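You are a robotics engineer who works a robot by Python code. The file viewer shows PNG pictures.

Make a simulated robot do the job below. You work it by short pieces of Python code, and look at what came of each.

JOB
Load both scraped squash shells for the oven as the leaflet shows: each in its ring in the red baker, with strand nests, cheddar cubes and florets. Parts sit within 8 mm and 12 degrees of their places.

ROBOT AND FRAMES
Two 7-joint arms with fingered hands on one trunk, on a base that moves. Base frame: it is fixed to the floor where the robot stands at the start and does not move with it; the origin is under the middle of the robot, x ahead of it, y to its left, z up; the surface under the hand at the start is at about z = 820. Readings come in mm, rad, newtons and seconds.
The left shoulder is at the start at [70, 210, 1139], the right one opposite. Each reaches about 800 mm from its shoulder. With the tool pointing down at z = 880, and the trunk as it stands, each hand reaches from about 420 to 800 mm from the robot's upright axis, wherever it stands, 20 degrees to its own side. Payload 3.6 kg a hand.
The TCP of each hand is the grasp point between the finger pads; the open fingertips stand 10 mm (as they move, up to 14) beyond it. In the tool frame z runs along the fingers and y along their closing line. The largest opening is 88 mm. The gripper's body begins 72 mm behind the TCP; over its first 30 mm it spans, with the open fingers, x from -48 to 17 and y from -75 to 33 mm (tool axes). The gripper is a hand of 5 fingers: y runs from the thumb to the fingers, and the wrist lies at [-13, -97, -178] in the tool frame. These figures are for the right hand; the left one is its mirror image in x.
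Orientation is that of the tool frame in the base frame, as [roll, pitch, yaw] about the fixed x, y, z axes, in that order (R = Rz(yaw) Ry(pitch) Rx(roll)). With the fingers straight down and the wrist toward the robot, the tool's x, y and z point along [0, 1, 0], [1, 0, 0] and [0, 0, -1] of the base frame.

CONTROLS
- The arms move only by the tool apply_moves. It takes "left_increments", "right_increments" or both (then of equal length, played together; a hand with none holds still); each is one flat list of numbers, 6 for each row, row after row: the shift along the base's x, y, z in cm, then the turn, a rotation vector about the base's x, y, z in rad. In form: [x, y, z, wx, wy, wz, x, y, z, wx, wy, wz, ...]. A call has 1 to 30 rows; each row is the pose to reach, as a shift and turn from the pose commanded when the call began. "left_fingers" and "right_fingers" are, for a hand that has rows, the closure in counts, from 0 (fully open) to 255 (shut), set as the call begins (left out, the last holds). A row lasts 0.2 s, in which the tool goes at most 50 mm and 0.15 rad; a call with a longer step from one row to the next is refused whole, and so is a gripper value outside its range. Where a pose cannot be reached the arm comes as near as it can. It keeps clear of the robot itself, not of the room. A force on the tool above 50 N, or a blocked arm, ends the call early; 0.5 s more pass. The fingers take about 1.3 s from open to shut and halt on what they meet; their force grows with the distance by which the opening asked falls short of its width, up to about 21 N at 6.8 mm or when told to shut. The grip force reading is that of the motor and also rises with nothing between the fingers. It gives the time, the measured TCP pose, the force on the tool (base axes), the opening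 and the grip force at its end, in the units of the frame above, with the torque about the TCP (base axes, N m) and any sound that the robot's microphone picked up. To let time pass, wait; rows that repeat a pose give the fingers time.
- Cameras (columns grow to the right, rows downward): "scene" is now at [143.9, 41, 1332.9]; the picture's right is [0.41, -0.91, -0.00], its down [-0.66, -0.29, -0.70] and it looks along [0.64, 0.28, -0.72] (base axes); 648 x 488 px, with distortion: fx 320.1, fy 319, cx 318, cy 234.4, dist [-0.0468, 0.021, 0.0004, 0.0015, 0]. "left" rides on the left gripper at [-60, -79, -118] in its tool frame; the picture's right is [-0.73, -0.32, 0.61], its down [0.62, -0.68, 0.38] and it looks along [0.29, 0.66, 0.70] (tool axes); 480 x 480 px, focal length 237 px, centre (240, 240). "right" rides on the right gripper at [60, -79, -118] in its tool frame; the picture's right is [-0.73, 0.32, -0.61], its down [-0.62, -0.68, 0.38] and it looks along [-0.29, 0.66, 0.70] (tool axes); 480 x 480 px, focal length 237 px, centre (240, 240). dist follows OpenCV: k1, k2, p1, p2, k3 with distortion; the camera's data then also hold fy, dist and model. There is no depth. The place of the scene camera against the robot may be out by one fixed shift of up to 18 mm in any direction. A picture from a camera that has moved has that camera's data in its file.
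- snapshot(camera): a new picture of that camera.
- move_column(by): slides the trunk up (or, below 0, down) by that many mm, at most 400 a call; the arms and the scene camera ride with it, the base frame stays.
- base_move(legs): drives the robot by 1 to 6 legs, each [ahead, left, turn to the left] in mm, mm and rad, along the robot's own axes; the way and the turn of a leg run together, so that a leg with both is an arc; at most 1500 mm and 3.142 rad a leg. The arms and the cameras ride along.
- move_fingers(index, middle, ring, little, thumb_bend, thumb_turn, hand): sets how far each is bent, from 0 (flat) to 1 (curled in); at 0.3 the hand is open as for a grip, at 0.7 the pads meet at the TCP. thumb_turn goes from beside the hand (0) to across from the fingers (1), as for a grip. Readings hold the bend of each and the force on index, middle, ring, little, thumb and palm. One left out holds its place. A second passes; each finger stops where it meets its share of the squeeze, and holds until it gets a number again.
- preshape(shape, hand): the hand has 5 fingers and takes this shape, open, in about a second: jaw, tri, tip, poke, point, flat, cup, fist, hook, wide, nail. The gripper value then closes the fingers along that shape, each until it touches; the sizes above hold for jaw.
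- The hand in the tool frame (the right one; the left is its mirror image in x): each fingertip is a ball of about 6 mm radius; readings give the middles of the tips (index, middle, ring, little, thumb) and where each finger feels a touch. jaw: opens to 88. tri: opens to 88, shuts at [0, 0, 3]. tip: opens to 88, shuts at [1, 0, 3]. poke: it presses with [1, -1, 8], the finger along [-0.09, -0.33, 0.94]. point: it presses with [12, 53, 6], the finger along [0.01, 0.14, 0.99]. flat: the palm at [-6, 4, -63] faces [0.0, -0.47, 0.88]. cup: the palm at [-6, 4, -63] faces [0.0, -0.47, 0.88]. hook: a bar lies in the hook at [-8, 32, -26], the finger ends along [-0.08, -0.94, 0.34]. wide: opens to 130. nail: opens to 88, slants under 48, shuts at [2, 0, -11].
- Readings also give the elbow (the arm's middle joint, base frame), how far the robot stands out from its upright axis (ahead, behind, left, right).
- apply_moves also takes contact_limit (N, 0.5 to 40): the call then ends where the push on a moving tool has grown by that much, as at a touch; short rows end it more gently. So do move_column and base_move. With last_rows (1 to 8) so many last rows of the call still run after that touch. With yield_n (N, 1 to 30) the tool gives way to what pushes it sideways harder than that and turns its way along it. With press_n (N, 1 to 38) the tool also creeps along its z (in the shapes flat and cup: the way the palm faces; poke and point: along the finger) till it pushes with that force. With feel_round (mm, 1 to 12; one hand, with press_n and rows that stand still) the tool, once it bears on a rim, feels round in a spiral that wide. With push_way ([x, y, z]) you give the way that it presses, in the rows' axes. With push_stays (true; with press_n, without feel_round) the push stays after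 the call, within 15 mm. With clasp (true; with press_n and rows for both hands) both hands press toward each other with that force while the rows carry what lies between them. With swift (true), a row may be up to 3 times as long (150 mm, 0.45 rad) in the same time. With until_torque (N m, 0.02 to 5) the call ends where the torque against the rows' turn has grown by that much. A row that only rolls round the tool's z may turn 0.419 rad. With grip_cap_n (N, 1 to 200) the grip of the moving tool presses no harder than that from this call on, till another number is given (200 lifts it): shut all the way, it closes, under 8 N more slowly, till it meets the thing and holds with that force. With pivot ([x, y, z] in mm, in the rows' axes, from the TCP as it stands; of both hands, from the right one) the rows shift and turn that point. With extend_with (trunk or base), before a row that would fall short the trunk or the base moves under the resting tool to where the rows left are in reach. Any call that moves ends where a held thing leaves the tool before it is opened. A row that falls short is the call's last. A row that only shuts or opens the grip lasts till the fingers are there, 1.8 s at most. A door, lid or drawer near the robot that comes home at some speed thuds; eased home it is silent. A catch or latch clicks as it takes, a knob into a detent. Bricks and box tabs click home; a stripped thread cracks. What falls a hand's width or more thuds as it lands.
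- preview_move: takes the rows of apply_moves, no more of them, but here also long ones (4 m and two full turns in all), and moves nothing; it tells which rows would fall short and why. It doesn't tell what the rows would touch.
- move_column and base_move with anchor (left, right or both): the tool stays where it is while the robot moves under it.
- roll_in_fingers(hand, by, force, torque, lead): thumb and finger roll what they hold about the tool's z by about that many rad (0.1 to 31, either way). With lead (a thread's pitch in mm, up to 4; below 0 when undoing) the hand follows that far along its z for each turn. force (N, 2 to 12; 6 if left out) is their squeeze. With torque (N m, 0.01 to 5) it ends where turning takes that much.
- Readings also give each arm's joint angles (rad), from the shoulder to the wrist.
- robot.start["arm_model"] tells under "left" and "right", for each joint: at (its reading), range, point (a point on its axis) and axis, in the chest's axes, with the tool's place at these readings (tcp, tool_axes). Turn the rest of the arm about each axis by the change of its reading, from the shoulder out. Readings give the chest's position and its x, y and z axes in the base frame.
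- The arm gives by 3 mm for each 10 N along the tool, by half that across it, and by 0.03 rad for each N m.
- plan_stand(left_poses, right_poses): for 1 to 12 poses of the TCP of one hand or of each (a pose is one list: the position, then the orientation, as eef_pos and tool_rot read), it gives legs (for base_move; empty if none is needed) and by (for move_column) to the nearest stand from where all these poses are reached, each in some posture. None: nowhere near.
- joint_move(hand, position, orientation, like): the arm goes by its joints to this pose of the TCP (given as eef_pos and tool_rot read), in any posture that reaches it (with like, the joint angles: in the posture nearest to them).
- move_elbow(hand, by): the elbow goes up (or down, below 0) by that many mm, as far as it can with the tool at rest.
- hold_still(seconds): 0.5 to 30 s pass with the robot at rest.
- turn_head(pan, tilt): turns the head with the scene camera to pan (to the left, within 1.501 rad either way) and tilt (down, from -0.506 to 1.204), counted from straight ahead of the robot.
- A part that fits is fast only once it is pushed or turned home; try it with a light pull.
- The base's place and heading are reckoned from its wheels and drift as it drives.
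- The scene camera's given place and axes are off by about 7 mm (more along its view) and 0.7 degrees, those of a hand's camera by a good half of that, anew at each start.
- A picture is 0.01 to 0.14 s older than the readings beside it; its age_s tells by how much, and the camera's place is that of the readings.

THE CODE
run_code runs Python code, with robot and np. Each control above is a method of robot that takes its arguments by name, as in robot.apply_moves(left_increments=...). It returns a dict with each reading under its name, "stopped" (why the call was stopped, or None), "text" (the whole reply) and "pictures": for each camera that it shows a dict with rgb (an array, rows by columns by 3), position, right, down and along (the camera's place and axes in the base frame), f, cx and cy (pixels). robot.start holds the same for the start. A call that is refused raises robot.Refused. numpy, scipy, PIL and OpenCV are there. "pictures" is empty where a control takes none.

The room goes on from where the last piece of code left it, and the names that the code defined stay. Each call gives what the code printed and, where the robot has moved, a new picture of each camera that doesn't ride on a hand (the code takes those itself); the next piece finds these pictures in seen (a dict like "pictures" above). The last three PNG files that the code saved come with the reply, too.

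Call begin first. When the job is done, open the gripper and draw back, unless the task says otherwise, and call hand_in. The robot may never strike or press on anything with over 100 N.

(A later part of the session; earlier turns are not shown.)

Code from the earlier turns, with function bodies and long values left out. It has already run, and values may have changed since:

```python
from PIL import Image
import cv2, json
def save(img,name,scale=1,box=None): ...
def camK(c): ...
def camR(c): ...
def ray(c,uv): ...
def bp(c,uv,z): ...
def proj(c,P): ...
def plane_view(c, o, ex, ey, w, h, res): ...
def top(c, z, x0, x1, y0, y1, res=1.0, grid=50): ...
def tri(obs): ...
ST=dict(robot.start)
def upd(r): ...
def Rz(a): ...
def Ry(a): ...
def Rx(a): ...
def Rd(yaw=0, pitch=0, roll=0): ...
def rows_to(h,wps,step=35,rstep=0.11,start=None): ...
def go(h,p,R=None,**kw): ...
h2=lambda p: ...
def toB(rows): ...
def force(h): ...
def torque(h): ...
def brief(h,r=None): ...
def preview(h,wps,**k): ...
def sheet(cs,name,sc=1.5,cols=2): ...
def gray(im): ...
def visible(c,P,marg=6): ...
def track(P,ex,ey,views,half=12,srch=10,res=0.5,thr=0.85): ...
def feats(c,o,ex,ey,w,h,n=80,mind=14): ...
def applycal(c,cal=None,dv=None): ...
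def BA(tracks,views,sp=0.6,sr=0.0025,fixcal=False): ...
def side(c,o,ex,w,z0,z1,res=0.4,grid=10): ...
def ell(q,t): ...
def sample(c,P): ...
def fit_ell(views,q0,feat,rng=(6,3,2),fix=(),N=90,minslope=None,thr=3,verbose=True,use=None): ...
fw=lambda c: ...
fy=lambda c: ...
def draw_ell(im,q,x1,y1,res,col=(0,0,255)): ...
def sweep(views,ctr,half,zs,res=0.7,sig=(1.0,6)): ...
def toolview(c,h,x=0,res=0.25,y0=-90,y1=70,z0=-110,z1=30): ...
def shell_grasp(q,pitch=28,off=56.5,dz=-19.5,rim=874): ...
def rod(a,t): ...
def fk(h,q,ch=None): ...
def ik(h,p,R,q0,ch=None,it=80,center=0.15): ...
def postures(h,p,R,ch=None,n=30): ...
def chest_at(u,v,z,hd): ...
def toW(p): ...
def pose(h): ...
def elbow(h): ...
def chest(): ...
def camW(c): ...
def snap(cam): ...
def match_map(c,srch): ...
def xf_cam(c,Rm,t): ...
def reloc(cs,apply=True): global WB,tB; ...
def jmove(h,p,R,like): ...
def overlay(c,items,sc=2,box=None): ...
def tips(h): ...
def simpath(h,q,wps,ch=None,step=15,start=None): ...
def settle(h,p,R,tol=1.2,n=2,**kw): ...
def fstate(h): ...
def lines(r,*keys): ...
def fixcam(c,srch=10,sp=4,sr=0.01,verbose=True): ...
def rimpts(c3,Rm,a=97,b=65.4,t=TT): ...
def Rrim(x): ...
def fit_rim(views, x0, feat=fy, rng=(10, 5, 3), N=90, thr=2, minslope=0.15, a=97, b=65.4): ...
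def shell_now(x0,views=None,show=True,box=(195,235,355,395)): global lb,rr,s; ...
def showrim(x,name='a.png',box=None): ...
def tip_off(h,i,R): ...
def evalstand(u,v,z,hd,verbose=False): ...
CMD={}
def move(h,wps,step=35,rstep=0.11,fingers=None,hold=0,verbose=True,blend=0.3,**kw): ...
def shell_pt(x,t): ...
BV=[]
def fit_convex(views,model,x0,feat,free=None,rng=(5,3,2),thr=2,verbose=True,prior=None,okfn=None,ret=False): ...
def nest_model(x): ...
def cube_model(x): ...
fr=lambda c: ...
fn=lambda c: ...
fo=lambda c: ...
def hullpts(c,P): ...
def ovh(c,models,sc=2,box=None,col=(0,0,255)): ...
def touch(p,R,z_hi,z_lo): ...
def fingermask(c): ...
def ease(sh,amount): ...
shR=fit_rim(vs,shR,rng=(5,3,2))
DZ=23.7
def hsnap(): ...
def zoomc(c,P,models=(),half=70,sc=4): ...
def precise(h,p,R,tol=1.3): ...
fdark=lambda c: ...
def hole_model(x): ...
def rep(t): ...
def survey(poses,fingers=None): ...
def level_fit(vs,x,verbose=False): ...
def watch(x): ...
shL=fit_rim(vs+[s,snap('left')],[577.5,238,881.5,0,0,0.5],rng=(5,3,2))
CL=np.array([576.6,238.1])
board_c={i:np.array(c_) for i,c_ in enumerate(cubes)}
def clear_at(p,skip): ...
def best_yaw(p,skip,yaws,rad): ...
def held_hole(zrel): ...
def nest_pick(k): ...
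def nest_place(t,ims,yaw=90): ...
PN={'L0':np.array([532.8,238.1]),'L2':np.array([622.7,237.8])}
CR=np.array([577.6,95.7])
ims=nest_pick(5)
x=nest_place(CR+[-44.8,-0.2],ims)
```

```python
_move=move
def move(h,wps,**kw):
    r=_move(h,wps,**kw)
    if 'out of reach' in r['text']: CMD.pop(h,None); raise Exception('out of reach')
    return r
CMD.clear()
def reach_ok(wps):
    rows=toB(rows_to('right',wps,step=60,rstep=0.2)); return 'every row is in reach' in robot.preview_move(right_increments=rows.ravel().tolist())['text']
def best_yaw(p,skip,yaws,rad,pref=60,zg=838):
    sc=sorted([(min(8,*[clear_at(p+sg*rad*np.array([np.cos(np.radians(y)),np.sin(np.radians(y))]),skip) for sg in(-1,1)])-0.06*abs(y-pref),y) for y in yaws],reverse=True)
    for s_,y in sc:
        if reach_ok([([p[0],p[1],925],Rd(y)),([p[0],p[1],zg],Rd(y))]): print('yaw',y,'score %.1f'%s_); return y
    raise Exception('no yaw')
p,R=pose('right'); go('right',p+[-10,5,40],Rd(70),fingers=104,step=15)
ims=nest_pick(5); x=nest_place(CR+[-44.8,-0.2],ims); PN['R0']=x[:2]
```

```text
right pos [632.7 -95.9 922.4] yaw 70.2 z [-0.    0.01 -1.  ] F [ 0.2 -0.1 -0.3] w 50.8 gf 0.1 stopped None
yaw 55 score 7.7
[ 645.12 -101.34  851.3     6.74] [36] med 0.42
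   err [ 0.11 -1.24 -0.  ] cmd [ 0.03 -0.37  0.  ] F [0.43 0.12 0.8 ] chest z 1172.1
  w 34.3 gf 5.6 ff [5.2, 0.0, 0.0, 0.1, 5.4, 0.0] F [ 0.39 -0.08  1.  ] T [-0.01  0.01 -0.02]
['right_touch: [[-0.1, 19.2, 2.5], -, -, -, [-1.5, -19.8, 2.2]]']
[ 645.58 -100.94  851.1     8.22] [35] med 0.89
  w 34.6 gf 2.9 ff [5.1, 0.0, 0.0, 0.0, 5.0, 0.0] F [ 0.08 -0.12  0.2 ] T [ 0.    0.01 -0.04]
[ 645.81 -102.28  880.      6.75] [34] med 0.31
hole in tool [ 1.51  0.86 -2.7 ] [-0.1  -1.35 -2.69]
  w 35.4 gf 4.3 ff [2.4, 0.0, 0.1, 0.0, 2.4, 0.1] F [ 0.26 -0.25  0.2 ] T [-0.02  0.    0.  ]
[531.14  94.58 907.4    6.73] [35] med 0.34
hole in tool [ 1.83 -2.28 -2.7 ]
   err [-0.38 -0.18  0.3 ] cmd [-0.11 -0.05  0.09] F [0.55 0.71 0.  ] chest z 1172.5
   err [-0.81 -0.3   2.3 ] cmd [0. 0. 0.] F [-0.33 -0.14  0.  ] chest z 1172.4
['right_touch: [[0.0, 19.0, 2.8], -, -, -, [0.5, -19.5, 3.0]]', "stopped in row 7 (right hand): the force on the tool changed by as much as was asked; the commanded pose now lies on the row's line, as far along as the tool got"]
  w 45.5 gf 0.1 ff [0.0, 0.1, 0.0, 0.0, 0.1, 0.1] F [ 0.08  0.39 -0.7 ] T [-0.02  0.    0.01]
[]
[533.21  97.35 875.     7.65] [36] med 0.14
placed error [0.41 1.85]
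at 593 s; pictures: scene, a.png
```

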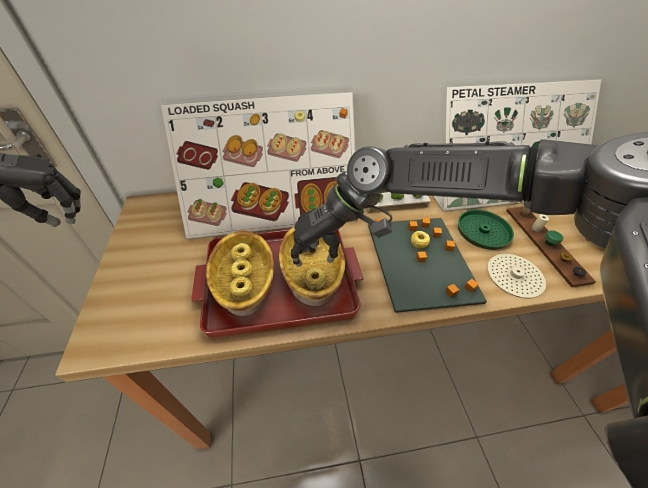

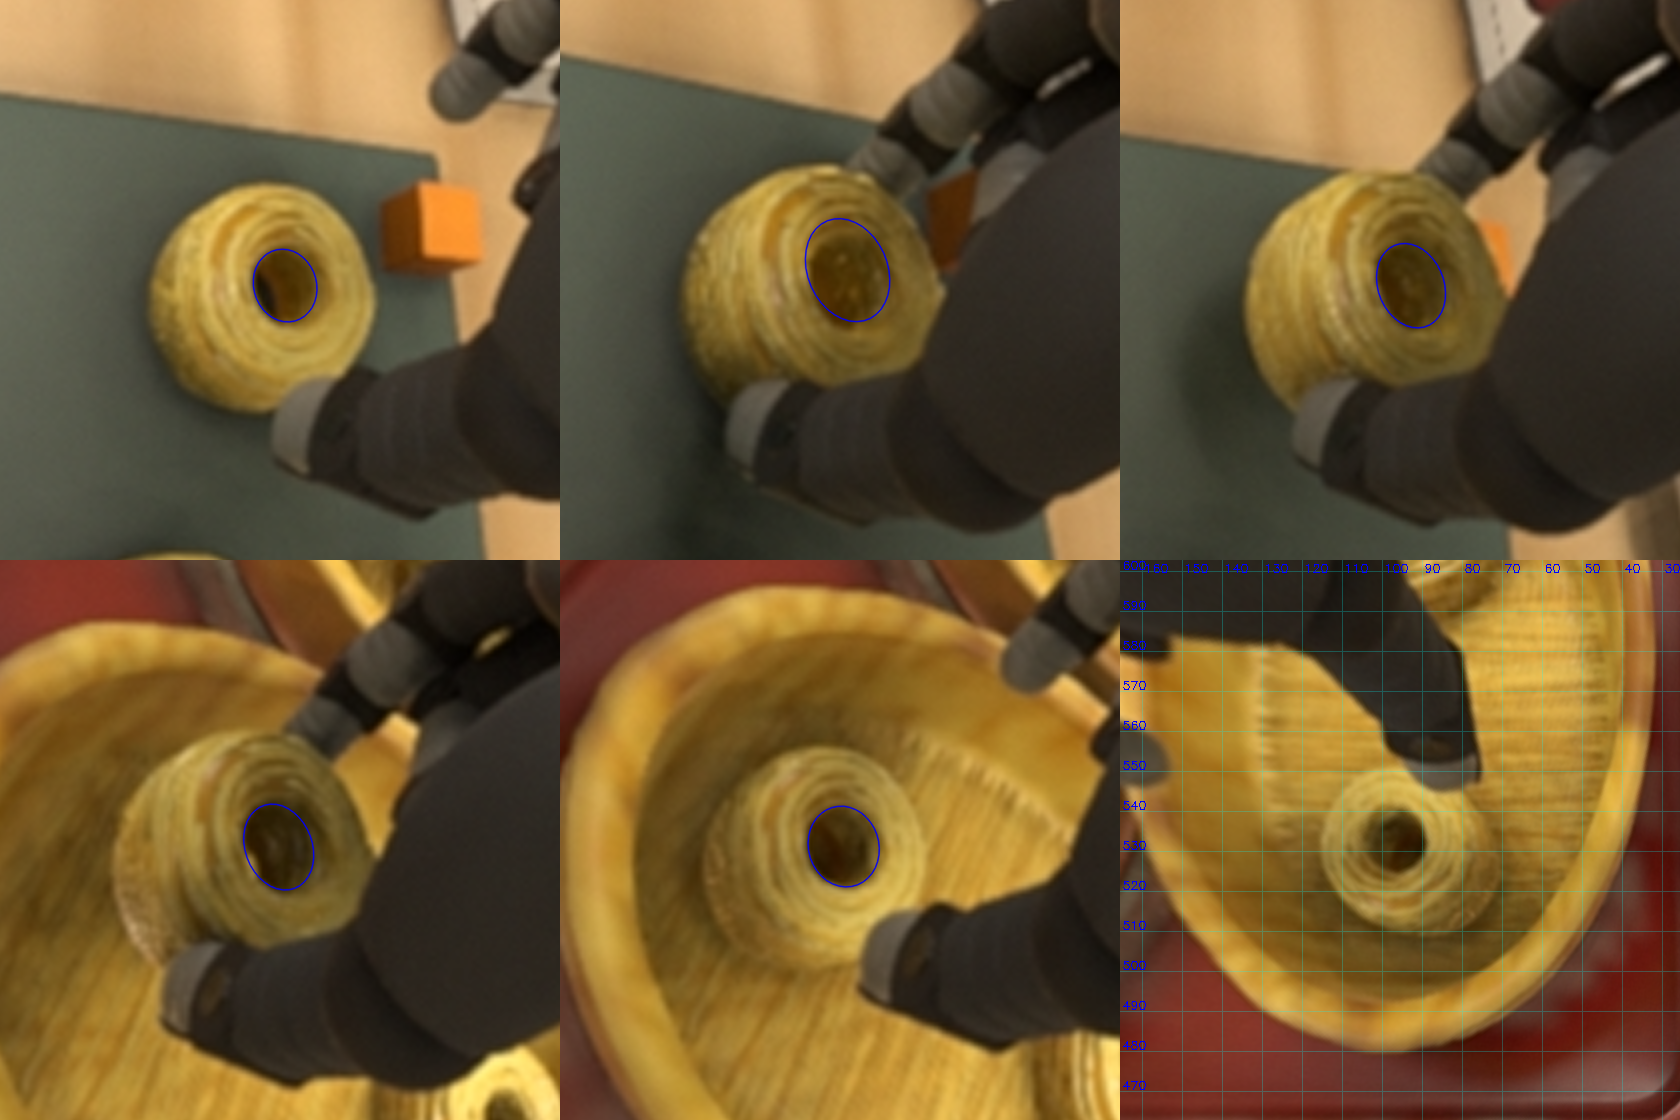

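```python
ims=nest_pick(4); x=nest_place(CR,ims); PN['R1']=x[:2]
vs=survey([([600,130,985],Rd(70)),([600,250,985],Rd(65)),([620,170,1000],Rd(30)),([590,60,1000],Rd(30))],fingers=0)
s=fixcam(snap('scene'))
for k in sorted(PN): print(k,end=' '); PN[k]=fit_convex(vs,hole_model,[PN[k][0],PN[k][1],875,7.3],fdark,rng=(3,2,2),thr=2,prior=[0,0,1,0])[:2]
shL=fit_rim(vs+[s,snap('left')],shL,rng=(4,3,2)); shR=fit_rim(vs+[s,snap('left')],shR,rng=(4,3,2))
sheet([top(c,876,470,690,20,320,0.4) for c in vs],'b.png')
```

```text
yaw 60 score 8.0
[ 622.12 -163.47  851.3     7.21] [35] med 0.23
   err [ 1.07  1.34 -0.8 ] cmd [ 0.32  0.4  -0.24] F [0.06 0.29 0.6 ] chest z 1169.1
  w 35.0 gf 5.4 ff [3.7, 0.0, 0.1, 0.1, 3.6, 0.1] F [-0.55 -0.2   0.  ] T [0.02 0.01 0.01]
['right_touch: [[0.2, 18.3, 3.4], -, -, -, [0.4, -21.9, 3.7]]']
[ 620.08 -163.9   850.6     7.34] [35] med 0.16
  w 35.1 gf 6.2 ff [3.6, 0.0, 0.0, 0.0, 3.6, 0.1] F [-0.06  0.22  1.  ] T [ 0.02 -0.01  0.04]
[ 621.1  -164.8   880.4     7.37] [35] med 0.21
hole in tool [ 2.01 -2.77 -2.7 ] [ 1.87 -1.74 -2.7 ]
  w 34.3 gf 6.3 ff [4.4, 0.1, 0.1, 0.1, 4.5, 0.0] F [-0.25 -0.26 -0.4 ] T [-0.04  0.03 -0.01]
[575.9   93.09 908.4    7.09] [36] med 0.20
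hole in tool [ 1.36 -3.08 -2.69]
   err [-0.67 -1.1  -0.8 ] cmd [-0.2  -0.33 -0.24] F [-0.02  0.41 -0.6 ] chest z 1169.2
   err [ 0.54 -0.11  0.9 ] cmd [0. 0. 0.] F [0.74 0.67 0.2 ] chest z 1169.1
['right_touch: [[-0.3, 17.7, 2.6], -, -, -, [0.6, -21.3, 3.3]]', "stopped in row 7 (right hand): the force on the tool changed by as much as was asked; the commanded pose now lies on the row's line, as far along as the tool got"]
  w 46.3 gf 0.0 ff [0.1, 0.0, 0.0, 0.0, 0.0, 0.1] F [ 0.24 -0.35 -0.2 ] T [ 0.01 -0.02  0.  ]
[]
[577.18  95.98 875.     7.29] [36] med 0.12
placed error [-0.42  0.28]
fixcam scene 75 [ 1.04 -1.48  0.59] [-0.2  -0.07 -0.17]
L0 [533.57 238.64 875.23   7.51] [36, 36, 36, 36] med 0.32
L1 [576.78 237.85 875.75   7.44] [36, 36, 36, 34] med 0.26
L2 [622.75 238.16 875.85   7.2 ] [36, 36, 36, 36] med 0.29
R0 [533.94  95.35 876.58   7.73] [36, 25, 36] med 0.25
R1 [577.4   95.1  876.27   7.46] [36, 36, 36] med 0.24
R2 [622.34  95.61 875.02   7.06] [31, 18, 36] med 0.21
rim [576.19 238.07 880.38   1.26  -0.75   0.15] [57, 64, 61, 36, 59, 43] med 0.47
rim [578.53  95.29 881.36   0.72  -0.46   0.05] [64, 14, 44, 82, 58, 31] med 0.47
at 624 s; pictures: scene, a.png, b.png
```

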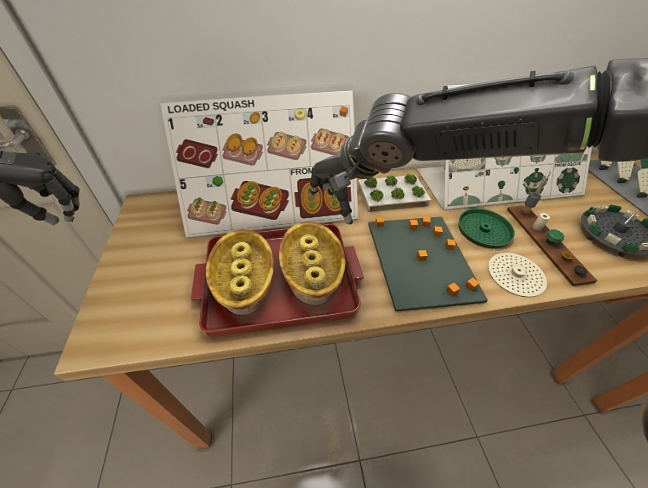

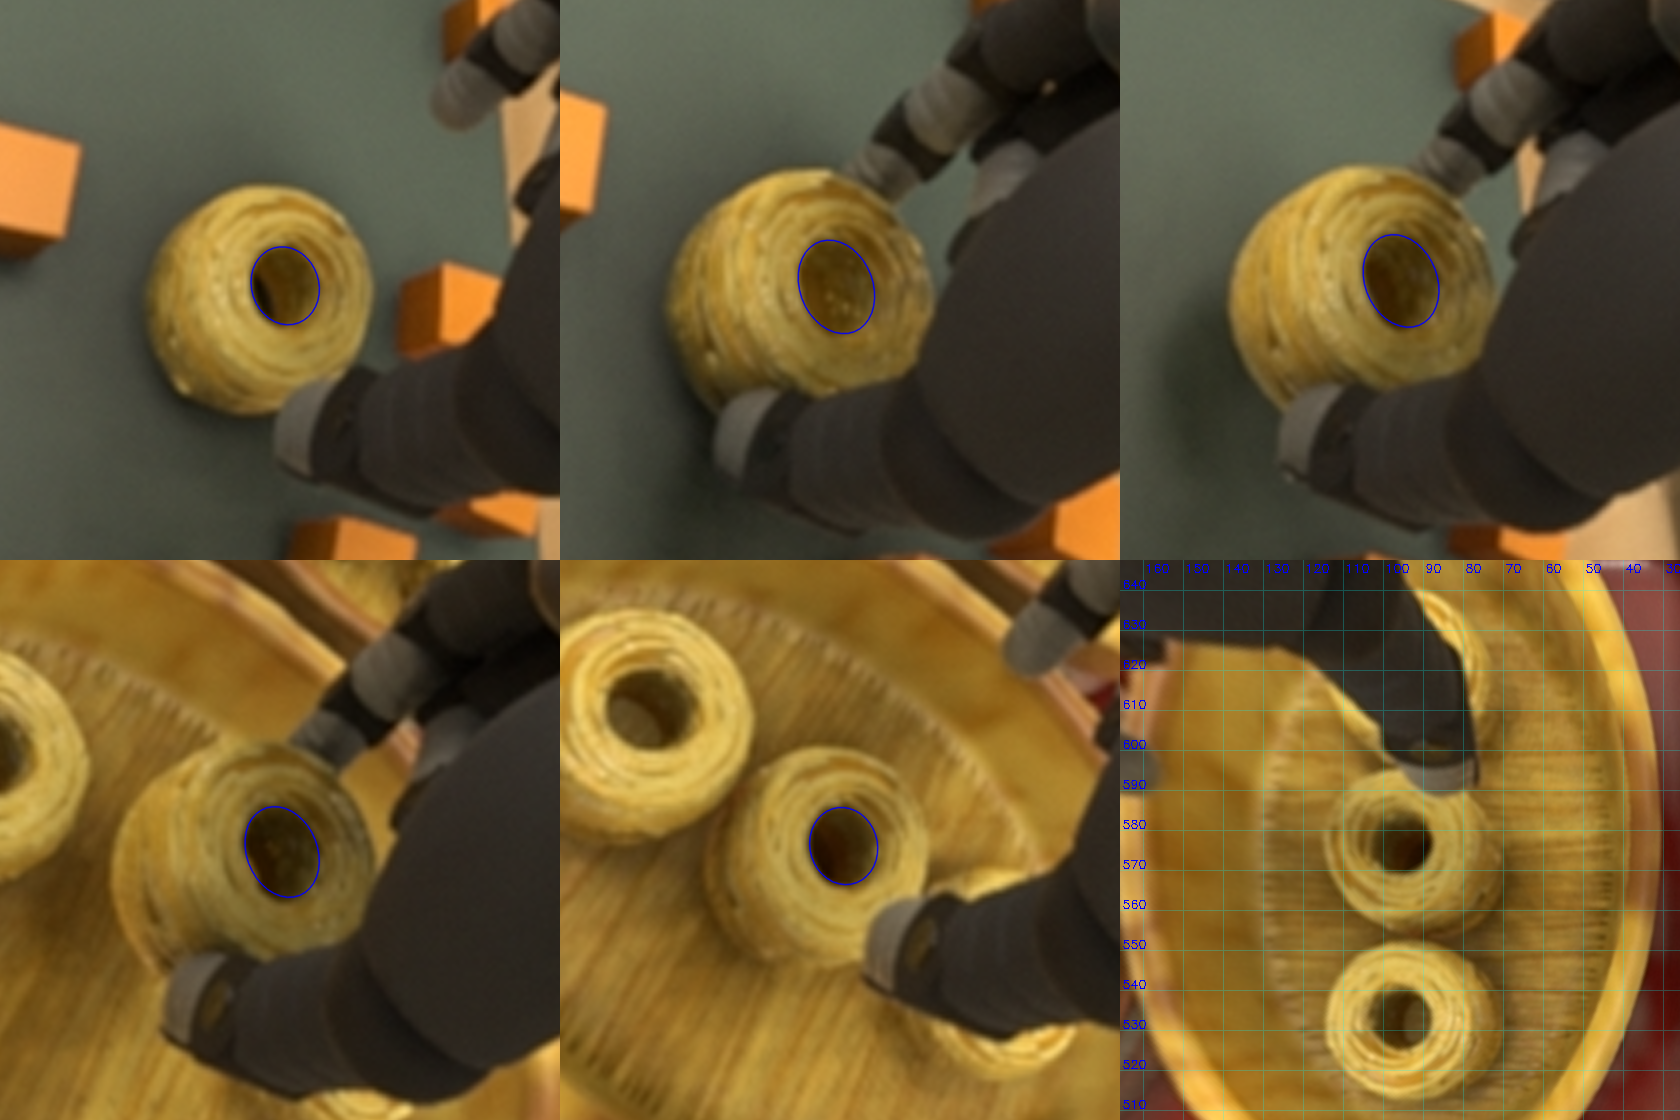

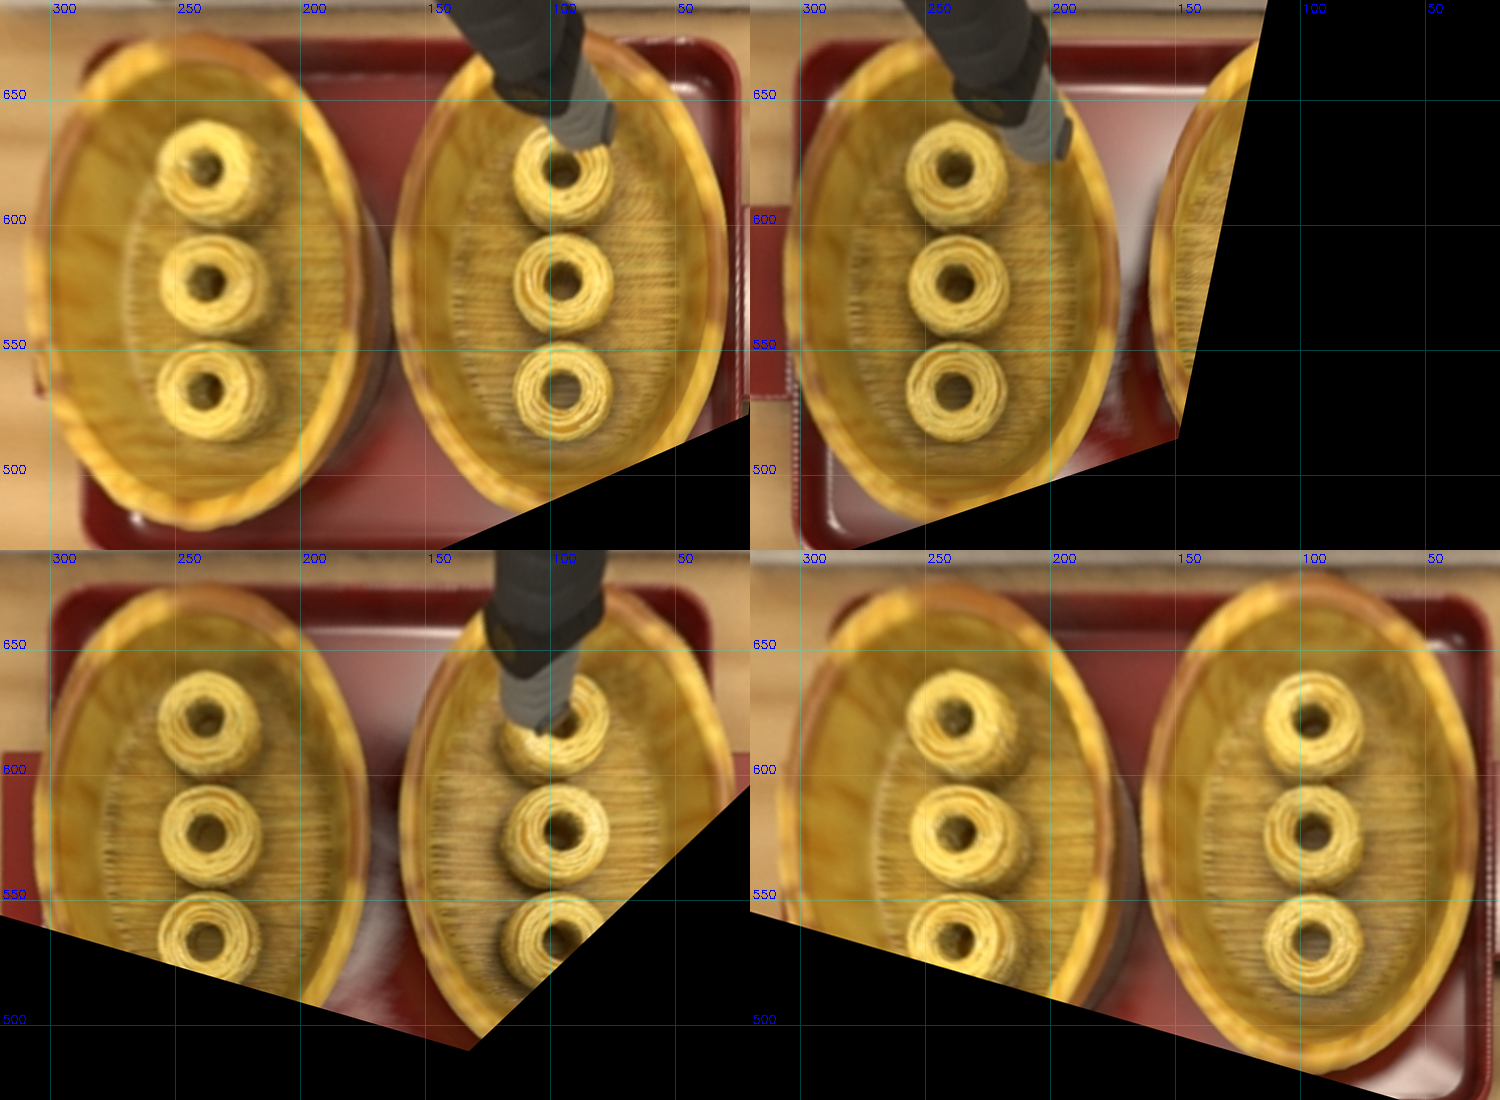

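```python
CUBE=17.9; ZCB=839.0; ZGC=846.0
def orange_ok(col,j):
    i=np.arange(len(j)); a=col[i,np.maximum(j-6,0)]; b=col[i,np.minimum(j+6,col.shape[1]-1)]
    return (a[:,1]/(a[:,0]+1)<0.72)&(a[:,2]/(a[:,0]+1)<0.5)
def fit_cube(vs,x0,free=(0,1,3),rng=(5,3,2),feat=None,**k):
    return fit_convex(vs,cube_model,x0,feat or fo2,free=free,rng=rng,okfn=orange_ok,thr=2,**k)
fo2=lambda c:np.clip(300*(c[:,0]-c[:,1])/(c[:,0]+c[:,1]+10),0,75)
def wrap90(a): return (a+45)%90-45
def hyaw(): R=pose('right')[1]; return np.degrees(np.arctan2(R[1,1],R[0,1]))
def held_cube(zrel):
    c=hsnap(); p,R=pose('right'); x=fit_cube([c],[p[0],p[1],p[2]+zrel,hyaw(),CUBE],rng=(4,3,2),prior=[0.1,0.1,0.03])
    return R.T@(x[:3]-p),wrap90(x[3]-hyaw()),zoomc(c,p,[cube_model(x)],half=35,sc=8)
def cube_pick(k):
    n=board_c[k]; y0=wrap90(n[3]); yw=best_yaw(n[:2],('c',k),[y0,y0+90],21,pref=10); Rg=Rd(yw); p,_=pose('right')
    move('right',[([p[0],p[1],max(p[2],925)],None),([n[0],n[1],925],Rg),([n[0],n[1],880],Rg)],fingers=170,step=30,hold=2,verbose=False)
    c=hsnap(); x,e,cnt=fit_cube([c],[n[0],n[1],ZCB,n[3],CUBE],ret=True); ims=[zoomc(c,x[:3],[cube_model(x)],half=35,sc=8)]
    assert np.linalg.norm(x[:2]-n[:2])<4 and abs(x[3]-n[3])<8 and cnt>15,'cube not where expected'
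    g=np.r_[(x[:2]+n[:2])/2,ZGC]; Rg=Rd(yw+(x[3]-n[3])/2)
    r=go('right',g,Rg,step=6,hold=2,contact_limit=2.5,verbose=False); rep(g); assert not r['stopped']
    zg=pose('right')[0][2]
    r=go('right',None,None,fingers=217,hold=4,verbose=False); fstate('right'); lines(r,'right_touch')
    o,a,im=held_cube(ZCB-zg); ims.append(im); print('cube in tool',o,a); sheet(ims,'a.png',cols=3)
    assert max(ST['right_finger forces'])>1.2
    r=go('right',g+[0,0,30],Rg,step=6,hold=1,verbose=False); fstate('right')
    o,a,im=held_cube(ZCB-zg); ims.append(im); print('cube in tool',o,a); del board_c[k]; sheet(ims,'a.png',cols=3)
    return ims,(zg+ZGC)/2
ims,zg=cube_pick(2)
```

```text
yaw -5.714973994800175 score 7.1
[ 575.32 -148.29  839.     -7.25   17.9 ] [57] med 0.14
   err [ 0.01 -1.17 -0.3 ] cmd [ 0.   -0.35 -0.09] F [0.16 0.28 0.5 ] chest z 1170.3
  w 13.0 gf 2.9 ff [3.5, 0.0, 0.0, 0.0, 3.4, 0.0] F [ 0.88 -0.17  0.3 ] T [ 0.01 -0.   -0.03]
['right_touch: [[0.3, 8.5, 2.7], -, -, -, [-0.4, -8.6, 3.2]]']
[ 574.35 -146.81  839.     -8.17   17.9 ] [35] med 0.10
cube in tool [ 2.46 -0.8   6.69] -1.6766867561466512
  w 14.4 gf 2.3 ff [2.9, 0.1, 0.0, 0.0, 2.9, 0.1] F [-0.82 -0.55  0.6 ] T [-0.01 -0.02  0.03]
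[ 572.97 -146.72  869.4    -8.97   17.9 ] [34] med 0.11
cube in tool [ 1.17 -1.87  6.69] -2.4748675303006777
at 633 s; pictures: scene, a.png
```

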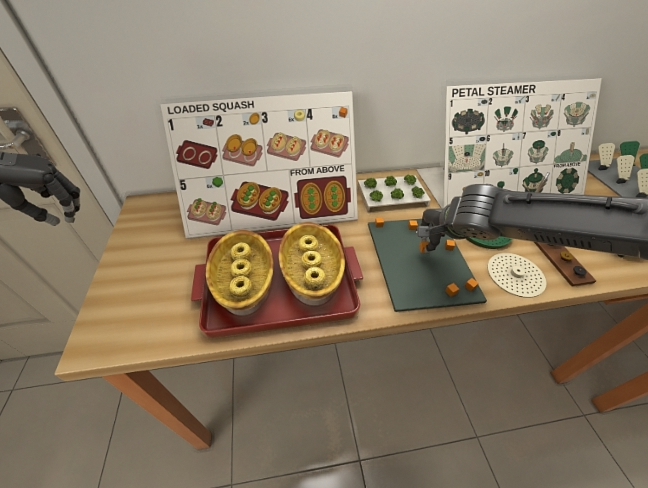

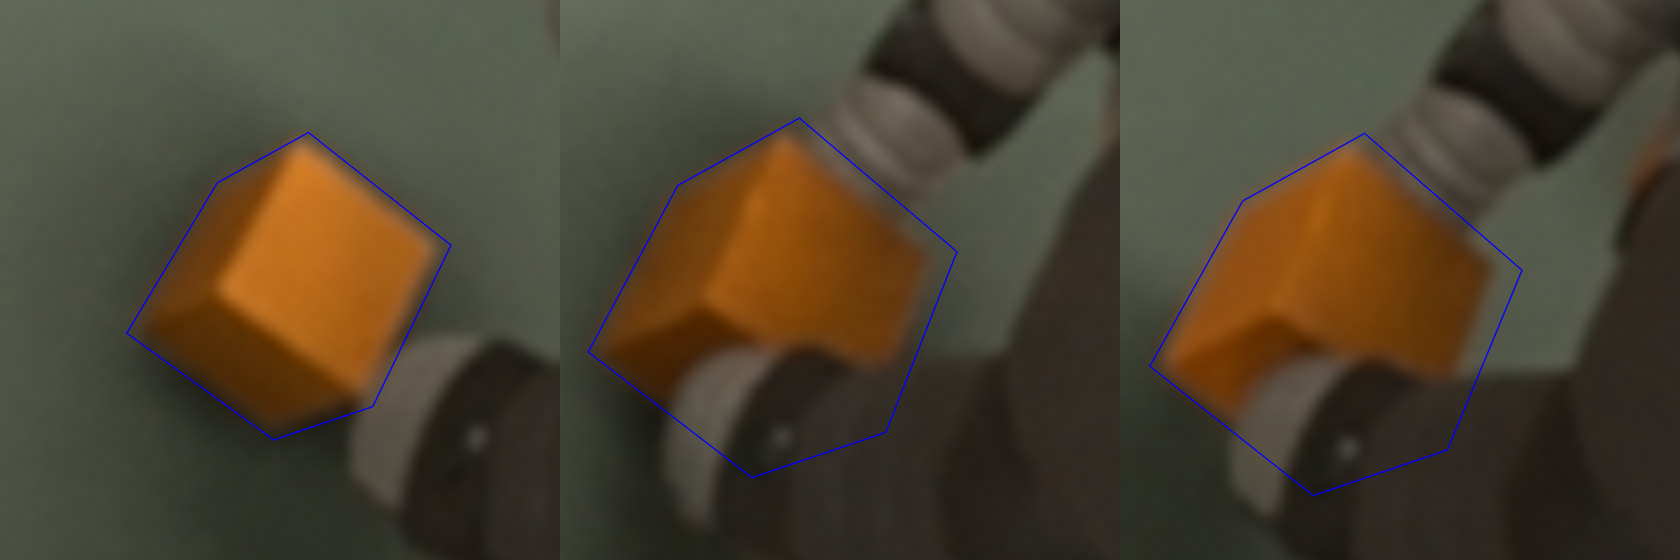

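```python
fo2=lambda c:2*(c[:,0]-1.3*c[:,1])
for k in board_c: fit_cube(BV,np.r_[board_c[k][:2],838.3,board_c[k][3],16.3],free=(0,1,2,3,4),prior=[0,0,1,0,0],rng=(3,2))
CUBE=16.2; ZCB=838.2
o,a,im=held_cube(ZCB-zg); print(o,a)
def cube_place(t,ims,zg,fopen=194):
    p,_=pose('right'); g=np.r_[t,0]; Rg=Rd(0); zt=zg+DZ
    assert reach_ok([([p[0],p[1],925],None),(g+[0,0,925],Rg),(g+[0,0,zt],Rg)])
    move('right',[([p[0],p[1],925],None),(g+[0,0,925],Rg),(g+[0,0,902],Rg)],step=25,hold=2,verbose=False); fstate('right')
    o,a,im=held_cube(ZCB-zg); ims.append(im); print('cube in tool',o,a); sheet(ims,'a.png',cols=3)
    assert np.abs(o[:2]).max()<4 and abs(a)<12 and max(ST['right_finger forces'])>0.8
    Rg=Rd(-0.7*a); g=g-np.r_[(Rg@o)[:2],0]*0.7
    r=go('right',g+[0,0,zt+18],Rg,step=5,hold=2,contact_limit=2,verbose=False); rep(g+[0,0,zt+18]); assert not r['stopped'],'early touch'
    r=go('right',g+[0,0,zt+4],Rg,step=3,hold=1,contact_limit=1.5,verbose=False); rep(g+[0,0,zt+4]); lines(r,'right_touch','stopped'); assert not r['stopped'],'early touch'
    r=go('right',g+[0,0,zt-0.7],Rg,step=1,hold=1,contact_limit=1.2,verbose=False); rep(g+[0,0,zt]); lines(r,'right_touch','stopped')
    r=go('right',None,None,fingers=fopen,hold=3,verbose=False); fstate('right'); lines(r,'right_touch')
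    go('right',g+[0,0,zt+24],Rg,step=4,verbose=False); go('right',g+[0,0,915],Rg,step=12,hold=2,verbose=False)
    c=hsnap(); x=fit_cube([c],[t[0],t[1],ZCB+DZ,0,CUBE]); print('placed error',x[:2]-t,'yaw',x[3])
    ims.append(zoomc(c,x[:3],[cube_model(x)],half=35,sc=8)); ims.append(top(c,870,t[0]-70,t[0]+70.01,t[1]-70,t[1]+70.01,0.25,grid=10)[:560,:560])
    sheet(ims,'a.png',cols=3); return x
CL=np.array([576.7,238.1]); PC={}
def ctarget(C,i,j): return C+[22.5*i,30.6*j]
PC['L+1+1']=cube_place(ctarget(CL,1,1),ims,zg)
```

```text
[ 478.66 -175.97  843.9    18.19   16.92] [72, 80] med 0.12
[ 483.84 -220.75  841.85   26.32   17.11] [74, 80] med 0.23
[ 595.53 -225.52  838.82  -20.78   17.2 ] [72, 25, 72, 28] med 0.22
[ 639.92 -214.1   839.82  -17.62   17.32] [59, 17, 58, 40] med 0.23
[ 675.77 -199.76  839.5   -21.48   17.  ] [32, 11, 52, 38] med 0.27
[ 671.18 -164.64  838.37   -7.67   16.81] [37, 50, 34] med 0.35
[692.79 -87.63 838.56  -6.73  16.4 ] [38, 27, 43, 37] med 0.22
[ 573.18 -146.26  868.45   -6.66   16.2 ] [36] med 0.16
[ 1.65 -1.72  7.64] -0.16895530742691278
  w 13.5 gf 1.1 ff [3.5, 0.0, 0.0, 0.0, 3.5, 0.0] F [ 0.1  -0.02 -0.2 ] T [0.01 0.01 0.  ]
[596.79 271.68 895.05   1.21  16.2 ] [43] med 0.13
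cube in tool [ 2.83 -2.59  7.67] 0.9380143941846768
   err [ 0.59 -0.85 -0.15] cmd [ 0.18 -0.25 -0.05] F [0.56 0.81 0.2 ] chest z 1164.4
   err [-0.17  2.05 -0.45] cmd [-0.05  0.61 -0.13] F [-0.65  0.33  0.1 ] chest z 1164.4
['right_touch: [[-0.6, 8.2, 3.1], -, -, -, [0.5, -9.6, 2.9]]']
   err [-0.47  0.99  0.95] cmd [0. 0. 0.] F [-0.66 -0.79  0.  ] chest z 1164.4
['right_touch: [[0.1, 7.6, 3.1], -, -, -, [-0.1, -9.2, 1.9]]', "stopped in row 5 (right hand): the force on the tool changed by as much as was asked; the commanded pose now lies on the row's line, as far along as the tool got"]
  w 19.2 gf 0.1 ff [0.0, 0.0, 0.0, 0.0, 0.0, 0.0] F [-0.26  0.25 -0.5 ] T [-0.03 -0.03  0.  ]
[]
[600.38 269.32 861.9    2.14  16.2 ] [60] med 0.36
placed error [1.18 0.62] yaw 2.1442240302817663
at 648 s; pictures: scene, a.png
```

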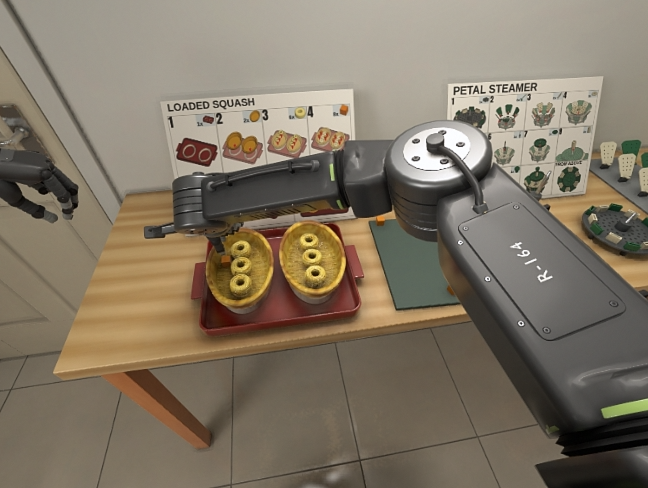

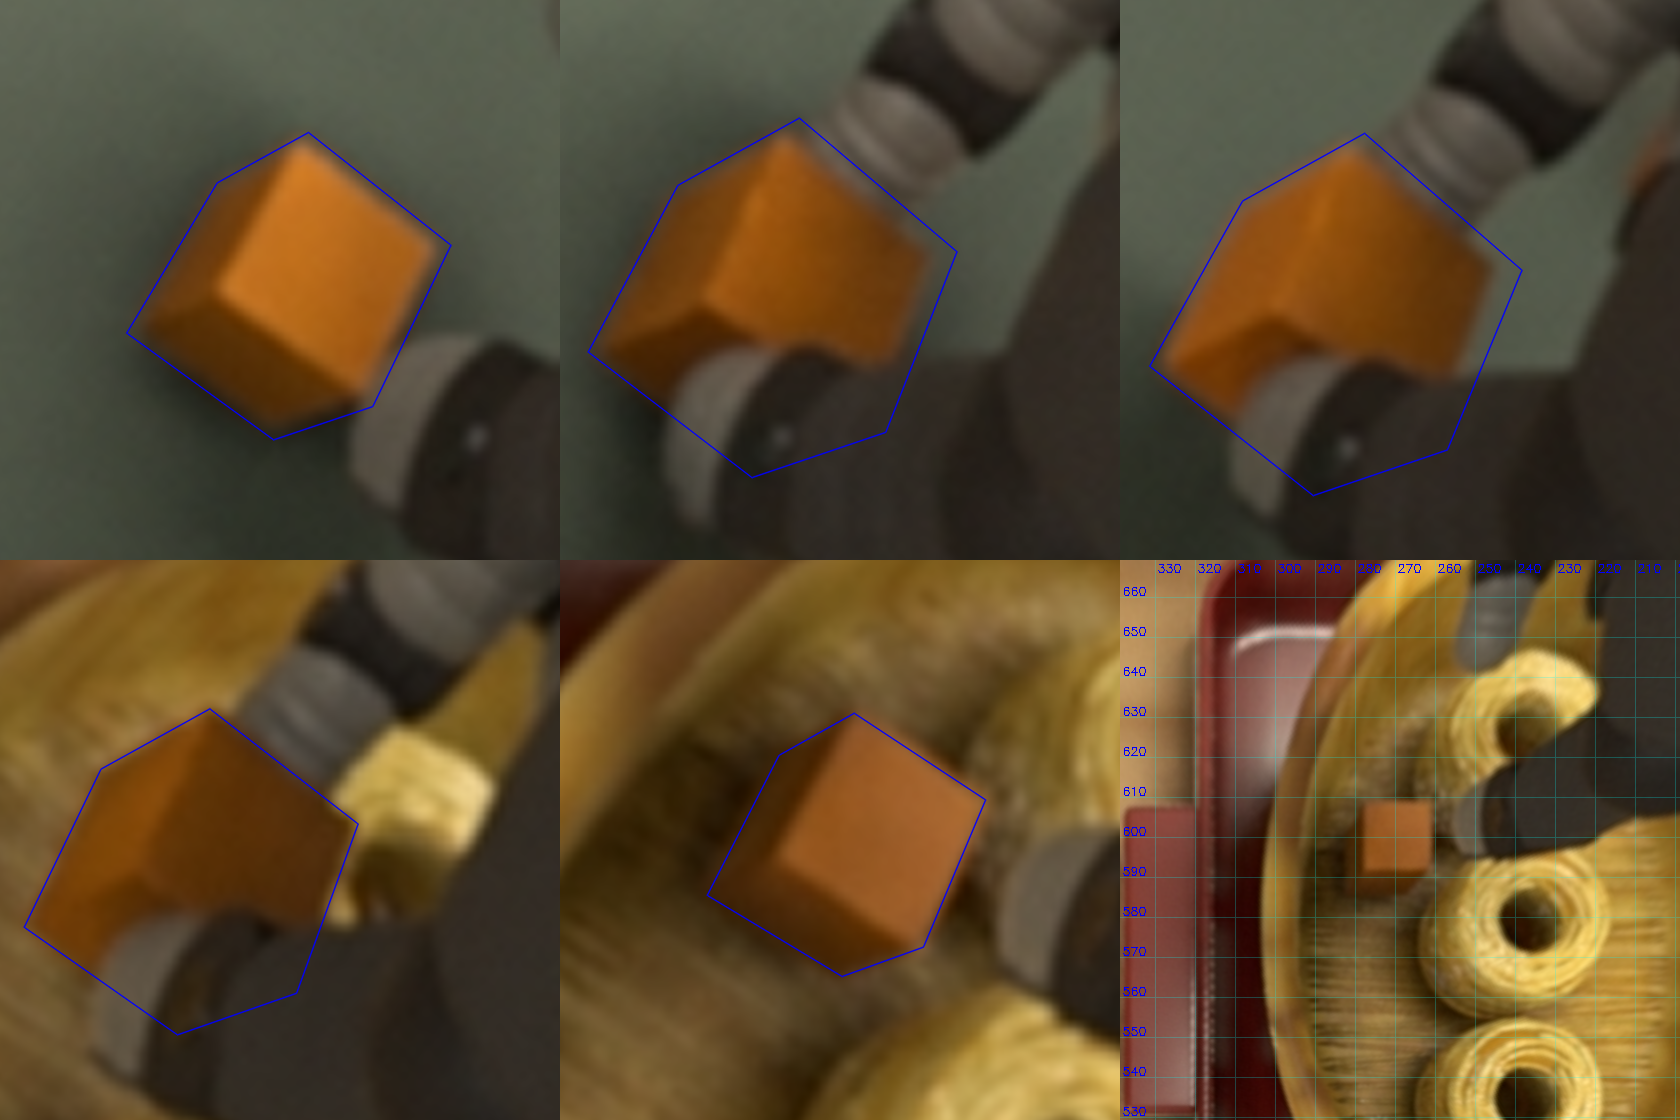

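```python
CUBE=17.0; ZCB=838.7
def held_cube(zrel):
    c=hsnap(); p,R=pose('right'); hy=hyaw()
    mdl=lambda z: cube_model(np.r_[p+R@z[:3],hy+z[3],CUBE])
    z=fit_convex([c],mdl,[0,-0.5,-zrel,0],fo2,rng=(4,3,2),okfn=orange_ok,thr=2,prior=[0.05,0.8,0.15,0.03],verbose=False)
    return z[:3],z[3],zoomc(c,p,[mdl(z)],half=35,sc=8)
def cube_place(t,ims,zg,side,fopen=192):
    p,_=pose('right'); g=np.r_[t,0]; Rg=Rd(0); zt=zg+DZ
    assert reach_ok([([p[0],p[1],925],None),(g+[0,0,925],Rg),(g+[0,0,zt],Rg)])
    move('right',[([p[0],p[1],925],None),(g+[0,0,925],Rg),(g+[0,0,902],Rg)],step=25,hold=2,verbose=False); fstate('right')
    o,a,im=held_cube(ZCB-zg); ims.append(im); print('cube in tool',o,a); sheet(ims,'a.png',cols=3)
    assert np.abs(o[:2]).max()<4 and abs(a)<12 and max(ST['right_finger forces'])>0.8
    Rg=Rd(-0.7*a); d=-(Rg@o)[:2]*0.7; d[1]=side*np.clip(side*d[1],-0.7,2); g=g+np.r_[d,0]
    zt=zt+0.7*np.clip(o[2]-(zg-ZCB),-1,3)
    r=go('right',g+[0,0,zt+18],Rg,step=5,hold=2,contact_limit=2,verbose=False); rep(g+[0,0,zt+18]); assert not r['stopped'],'early touch'
    r=go('right',g+[0,0,zt+4],Rg,step=3,hold=1,contact_limit=1.5,verbose=False); rep(g+[0,0,zt+4]); assert not r['stopped'],'early touch'
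    r=go('right',g+[0,0,zt-1.2],Rg,step=1,hold=1,contact_limit=1.2,verbose=False); rep(g+[0,0,zt]); print('   touched' if r['stopped'] else '   no touch')
    r=go('right',None,None,fingers=fopen,hold=3,verbose=False); fstate('right'); lines(r,'right_touch')
    go('right',g+[0,0,zt+24],Rg,step=4,verbose=False); go('right',g+[0,0,915],Rg,step=12,hold=2,verbose=False)
    c=hsnap(); x=fit_cube([c],[t[0],t[1],ZCB+DZ,0,CUBE]); print('placed error',x[:2]-t,'yaw',x[3])
    ims.append(zoomc(c,x[:3],[cube_model(x)],half=35,sc=8)); ims.append(top(c,871,t[0]-70,t[0]+70.01,t[1]-70,t[1]+70.01,0.25,grid=10)[:560,:560])
    sheet([cv2.resize(i,(400,400),interpolation=cv2.INTER_AREA) for i in ims[2:]],'a.png',cols=4); return x
def do_cube(k,name,C,i,j):
    ims,zg=cube_pick(k); PC['%s%+d%+d'%(name,i,j)]=cube_place(ctarget(C,i,j),ims,zg,j)
do_cube(0,'L',CL,-1,1); Image.open('a.png').save('b.png')
do_cube(1,'L',CL,1,-1)
```

```text
yaw 18.158103195201207 score 7.5
[ 479.56 -175.39  838.7    17.03   17.  ] [47] med 0.15
   err [-0.25 -0.92  1.6 ] cmd [-0.08 -0.27  0.48] F [ 0.17  0.37 -0.3 ] chest z 1162.4
  w 11.2 gf 1.3 ff [1.7, 0.0, 0.1, 0.0, 1.7, 0.1] F [0.12 0.08 0.6 ] T [-0.02  0.02 -0.03]
['right_touch: [[-0.2, 8.3, 4.4], -, -, -, [0.2, -9.5, 3.1]]']
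cube in tool [ 1.19 -0.53  9.94] 8.65369748636697
  w 12.2 gf 0.8 ff [0.9, 0.0, 0.0, 0.0, 0.9, 0.0] F [-0.82 -0.04 -0.1 ] T [-0.02  0.01  0.01]
cube in tool [-1.42  0.94 14.  ] -0.0418946693315123
  w 12.1 gf 0.6 ff [0.9, 0.1, 0.0, 0.0, 1.0, 0.0] F [ 0.04 -0.31 -0.6 ] T [ 0.02 -0.06 -0.02]
cube in tool [-0.4   1.68 15.81] 0.7785645837494789
   err [-1.09  0.32 -1.  ] cmd [-0.33  0.1  -0.3 ] F [-0.43  0.39  0.8 ] chest z 1167.6
   err [-0.68 -0.67  0.1 ] cmd [-0.2  -0.2   0.03] F [ 0.24 -0.35 -0.8 ] chest z 1167.6
   err [ 0.85 -0.16 -1.  ] cmd [ 0.25 -0.05 -1.14] F [-0.08 -0.39  1.4 ] chest z 1167.7
   no touch
  w 19.0 gf 0.1 ff [0.0, 0.1, 0.0, 0.0, 0.1, 0.1] F [-0.04 -0.2   0.2 ] T [-0.02 -0.04  0.03]
[]
[553.24 268.33 862.4   -2.32  17.  ] [53] med 0.22
placed error [-0.96 -0.37] yaw -2.3157209772696907
yaw 25.885481745888384 score 7.0
[ 484.37 -218.52  838.7    25.12   17.  ] [45] med 0.12
   err [-0.5   0.55 -0.2 ] cmd [-0.15  0.16 -0.06] F [-0.79  0.66  0.2 ] chest z 1165.9
  w 13.3 gf 1.6 ff [2.5, 0.0, 0.0, 0.1, 2.4, 0.0] F [ 0.35  0.24 -0.3 ] T [0.   0.02 0.  ]
['right_touch: [[-0.1, 7.4, 3.3], -, -, -, [0.0, -9.4, 1.3]]']
cube in tool [-1.35 -0.56  9.02] 2.5804959587915124
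  w 13.5 gf 2.0 ff [1.7, 0.1, 0.1, 0.0, 1.7, 0.0] F [ 0.28 -0.16  0.4 ] T [ 0.03 -0.03 -0.03]
cube in tool [-3.4   1.97 11.25] -0.3187375706273167
  w 14.0 gf 1.5 ff [2.3, 0.0, 0.0, 0.1, 2.2, 0.1] F [-0.34  0.37  0.3 ] T [-0.03 -0.03 -0.02]
cube in tool [-3.01  2.36 11.42] -1.0241450823886444
   err [ 0.48  0.07 -0.8 ] cmd [ 0.14  0.02 -0.24] F [-0.03 -1.22  0.9 ] chest z 1170.1
   err [-0.66  0.49  0.4 ] cmd [-0.2   0.15  0.12] F [-0.08  0.63 -1.  ] chest z 1173.4
   err [ 0.86 -0.62 -1.  ] cmd [ 0.26 -0.18 -1.14] F [-0.23 -0.16  0.4 ] chest z 1173.4
   no touch
  w 23.8 gf 0.1 ff [0.1, 0.0, 0.0, 0.1, 0.0, 0.0] F [-0.08  0.12  0.2 ] T [-0.01  0.01 -0.05]
[]
[596.13 205.9  862.4    7.41  17.  ] [52] med 0.34
placed error [-3.07 -1.6 ] yaw 7.410415324418859
at 699 s; pictures: scene, b.png, a.png
```

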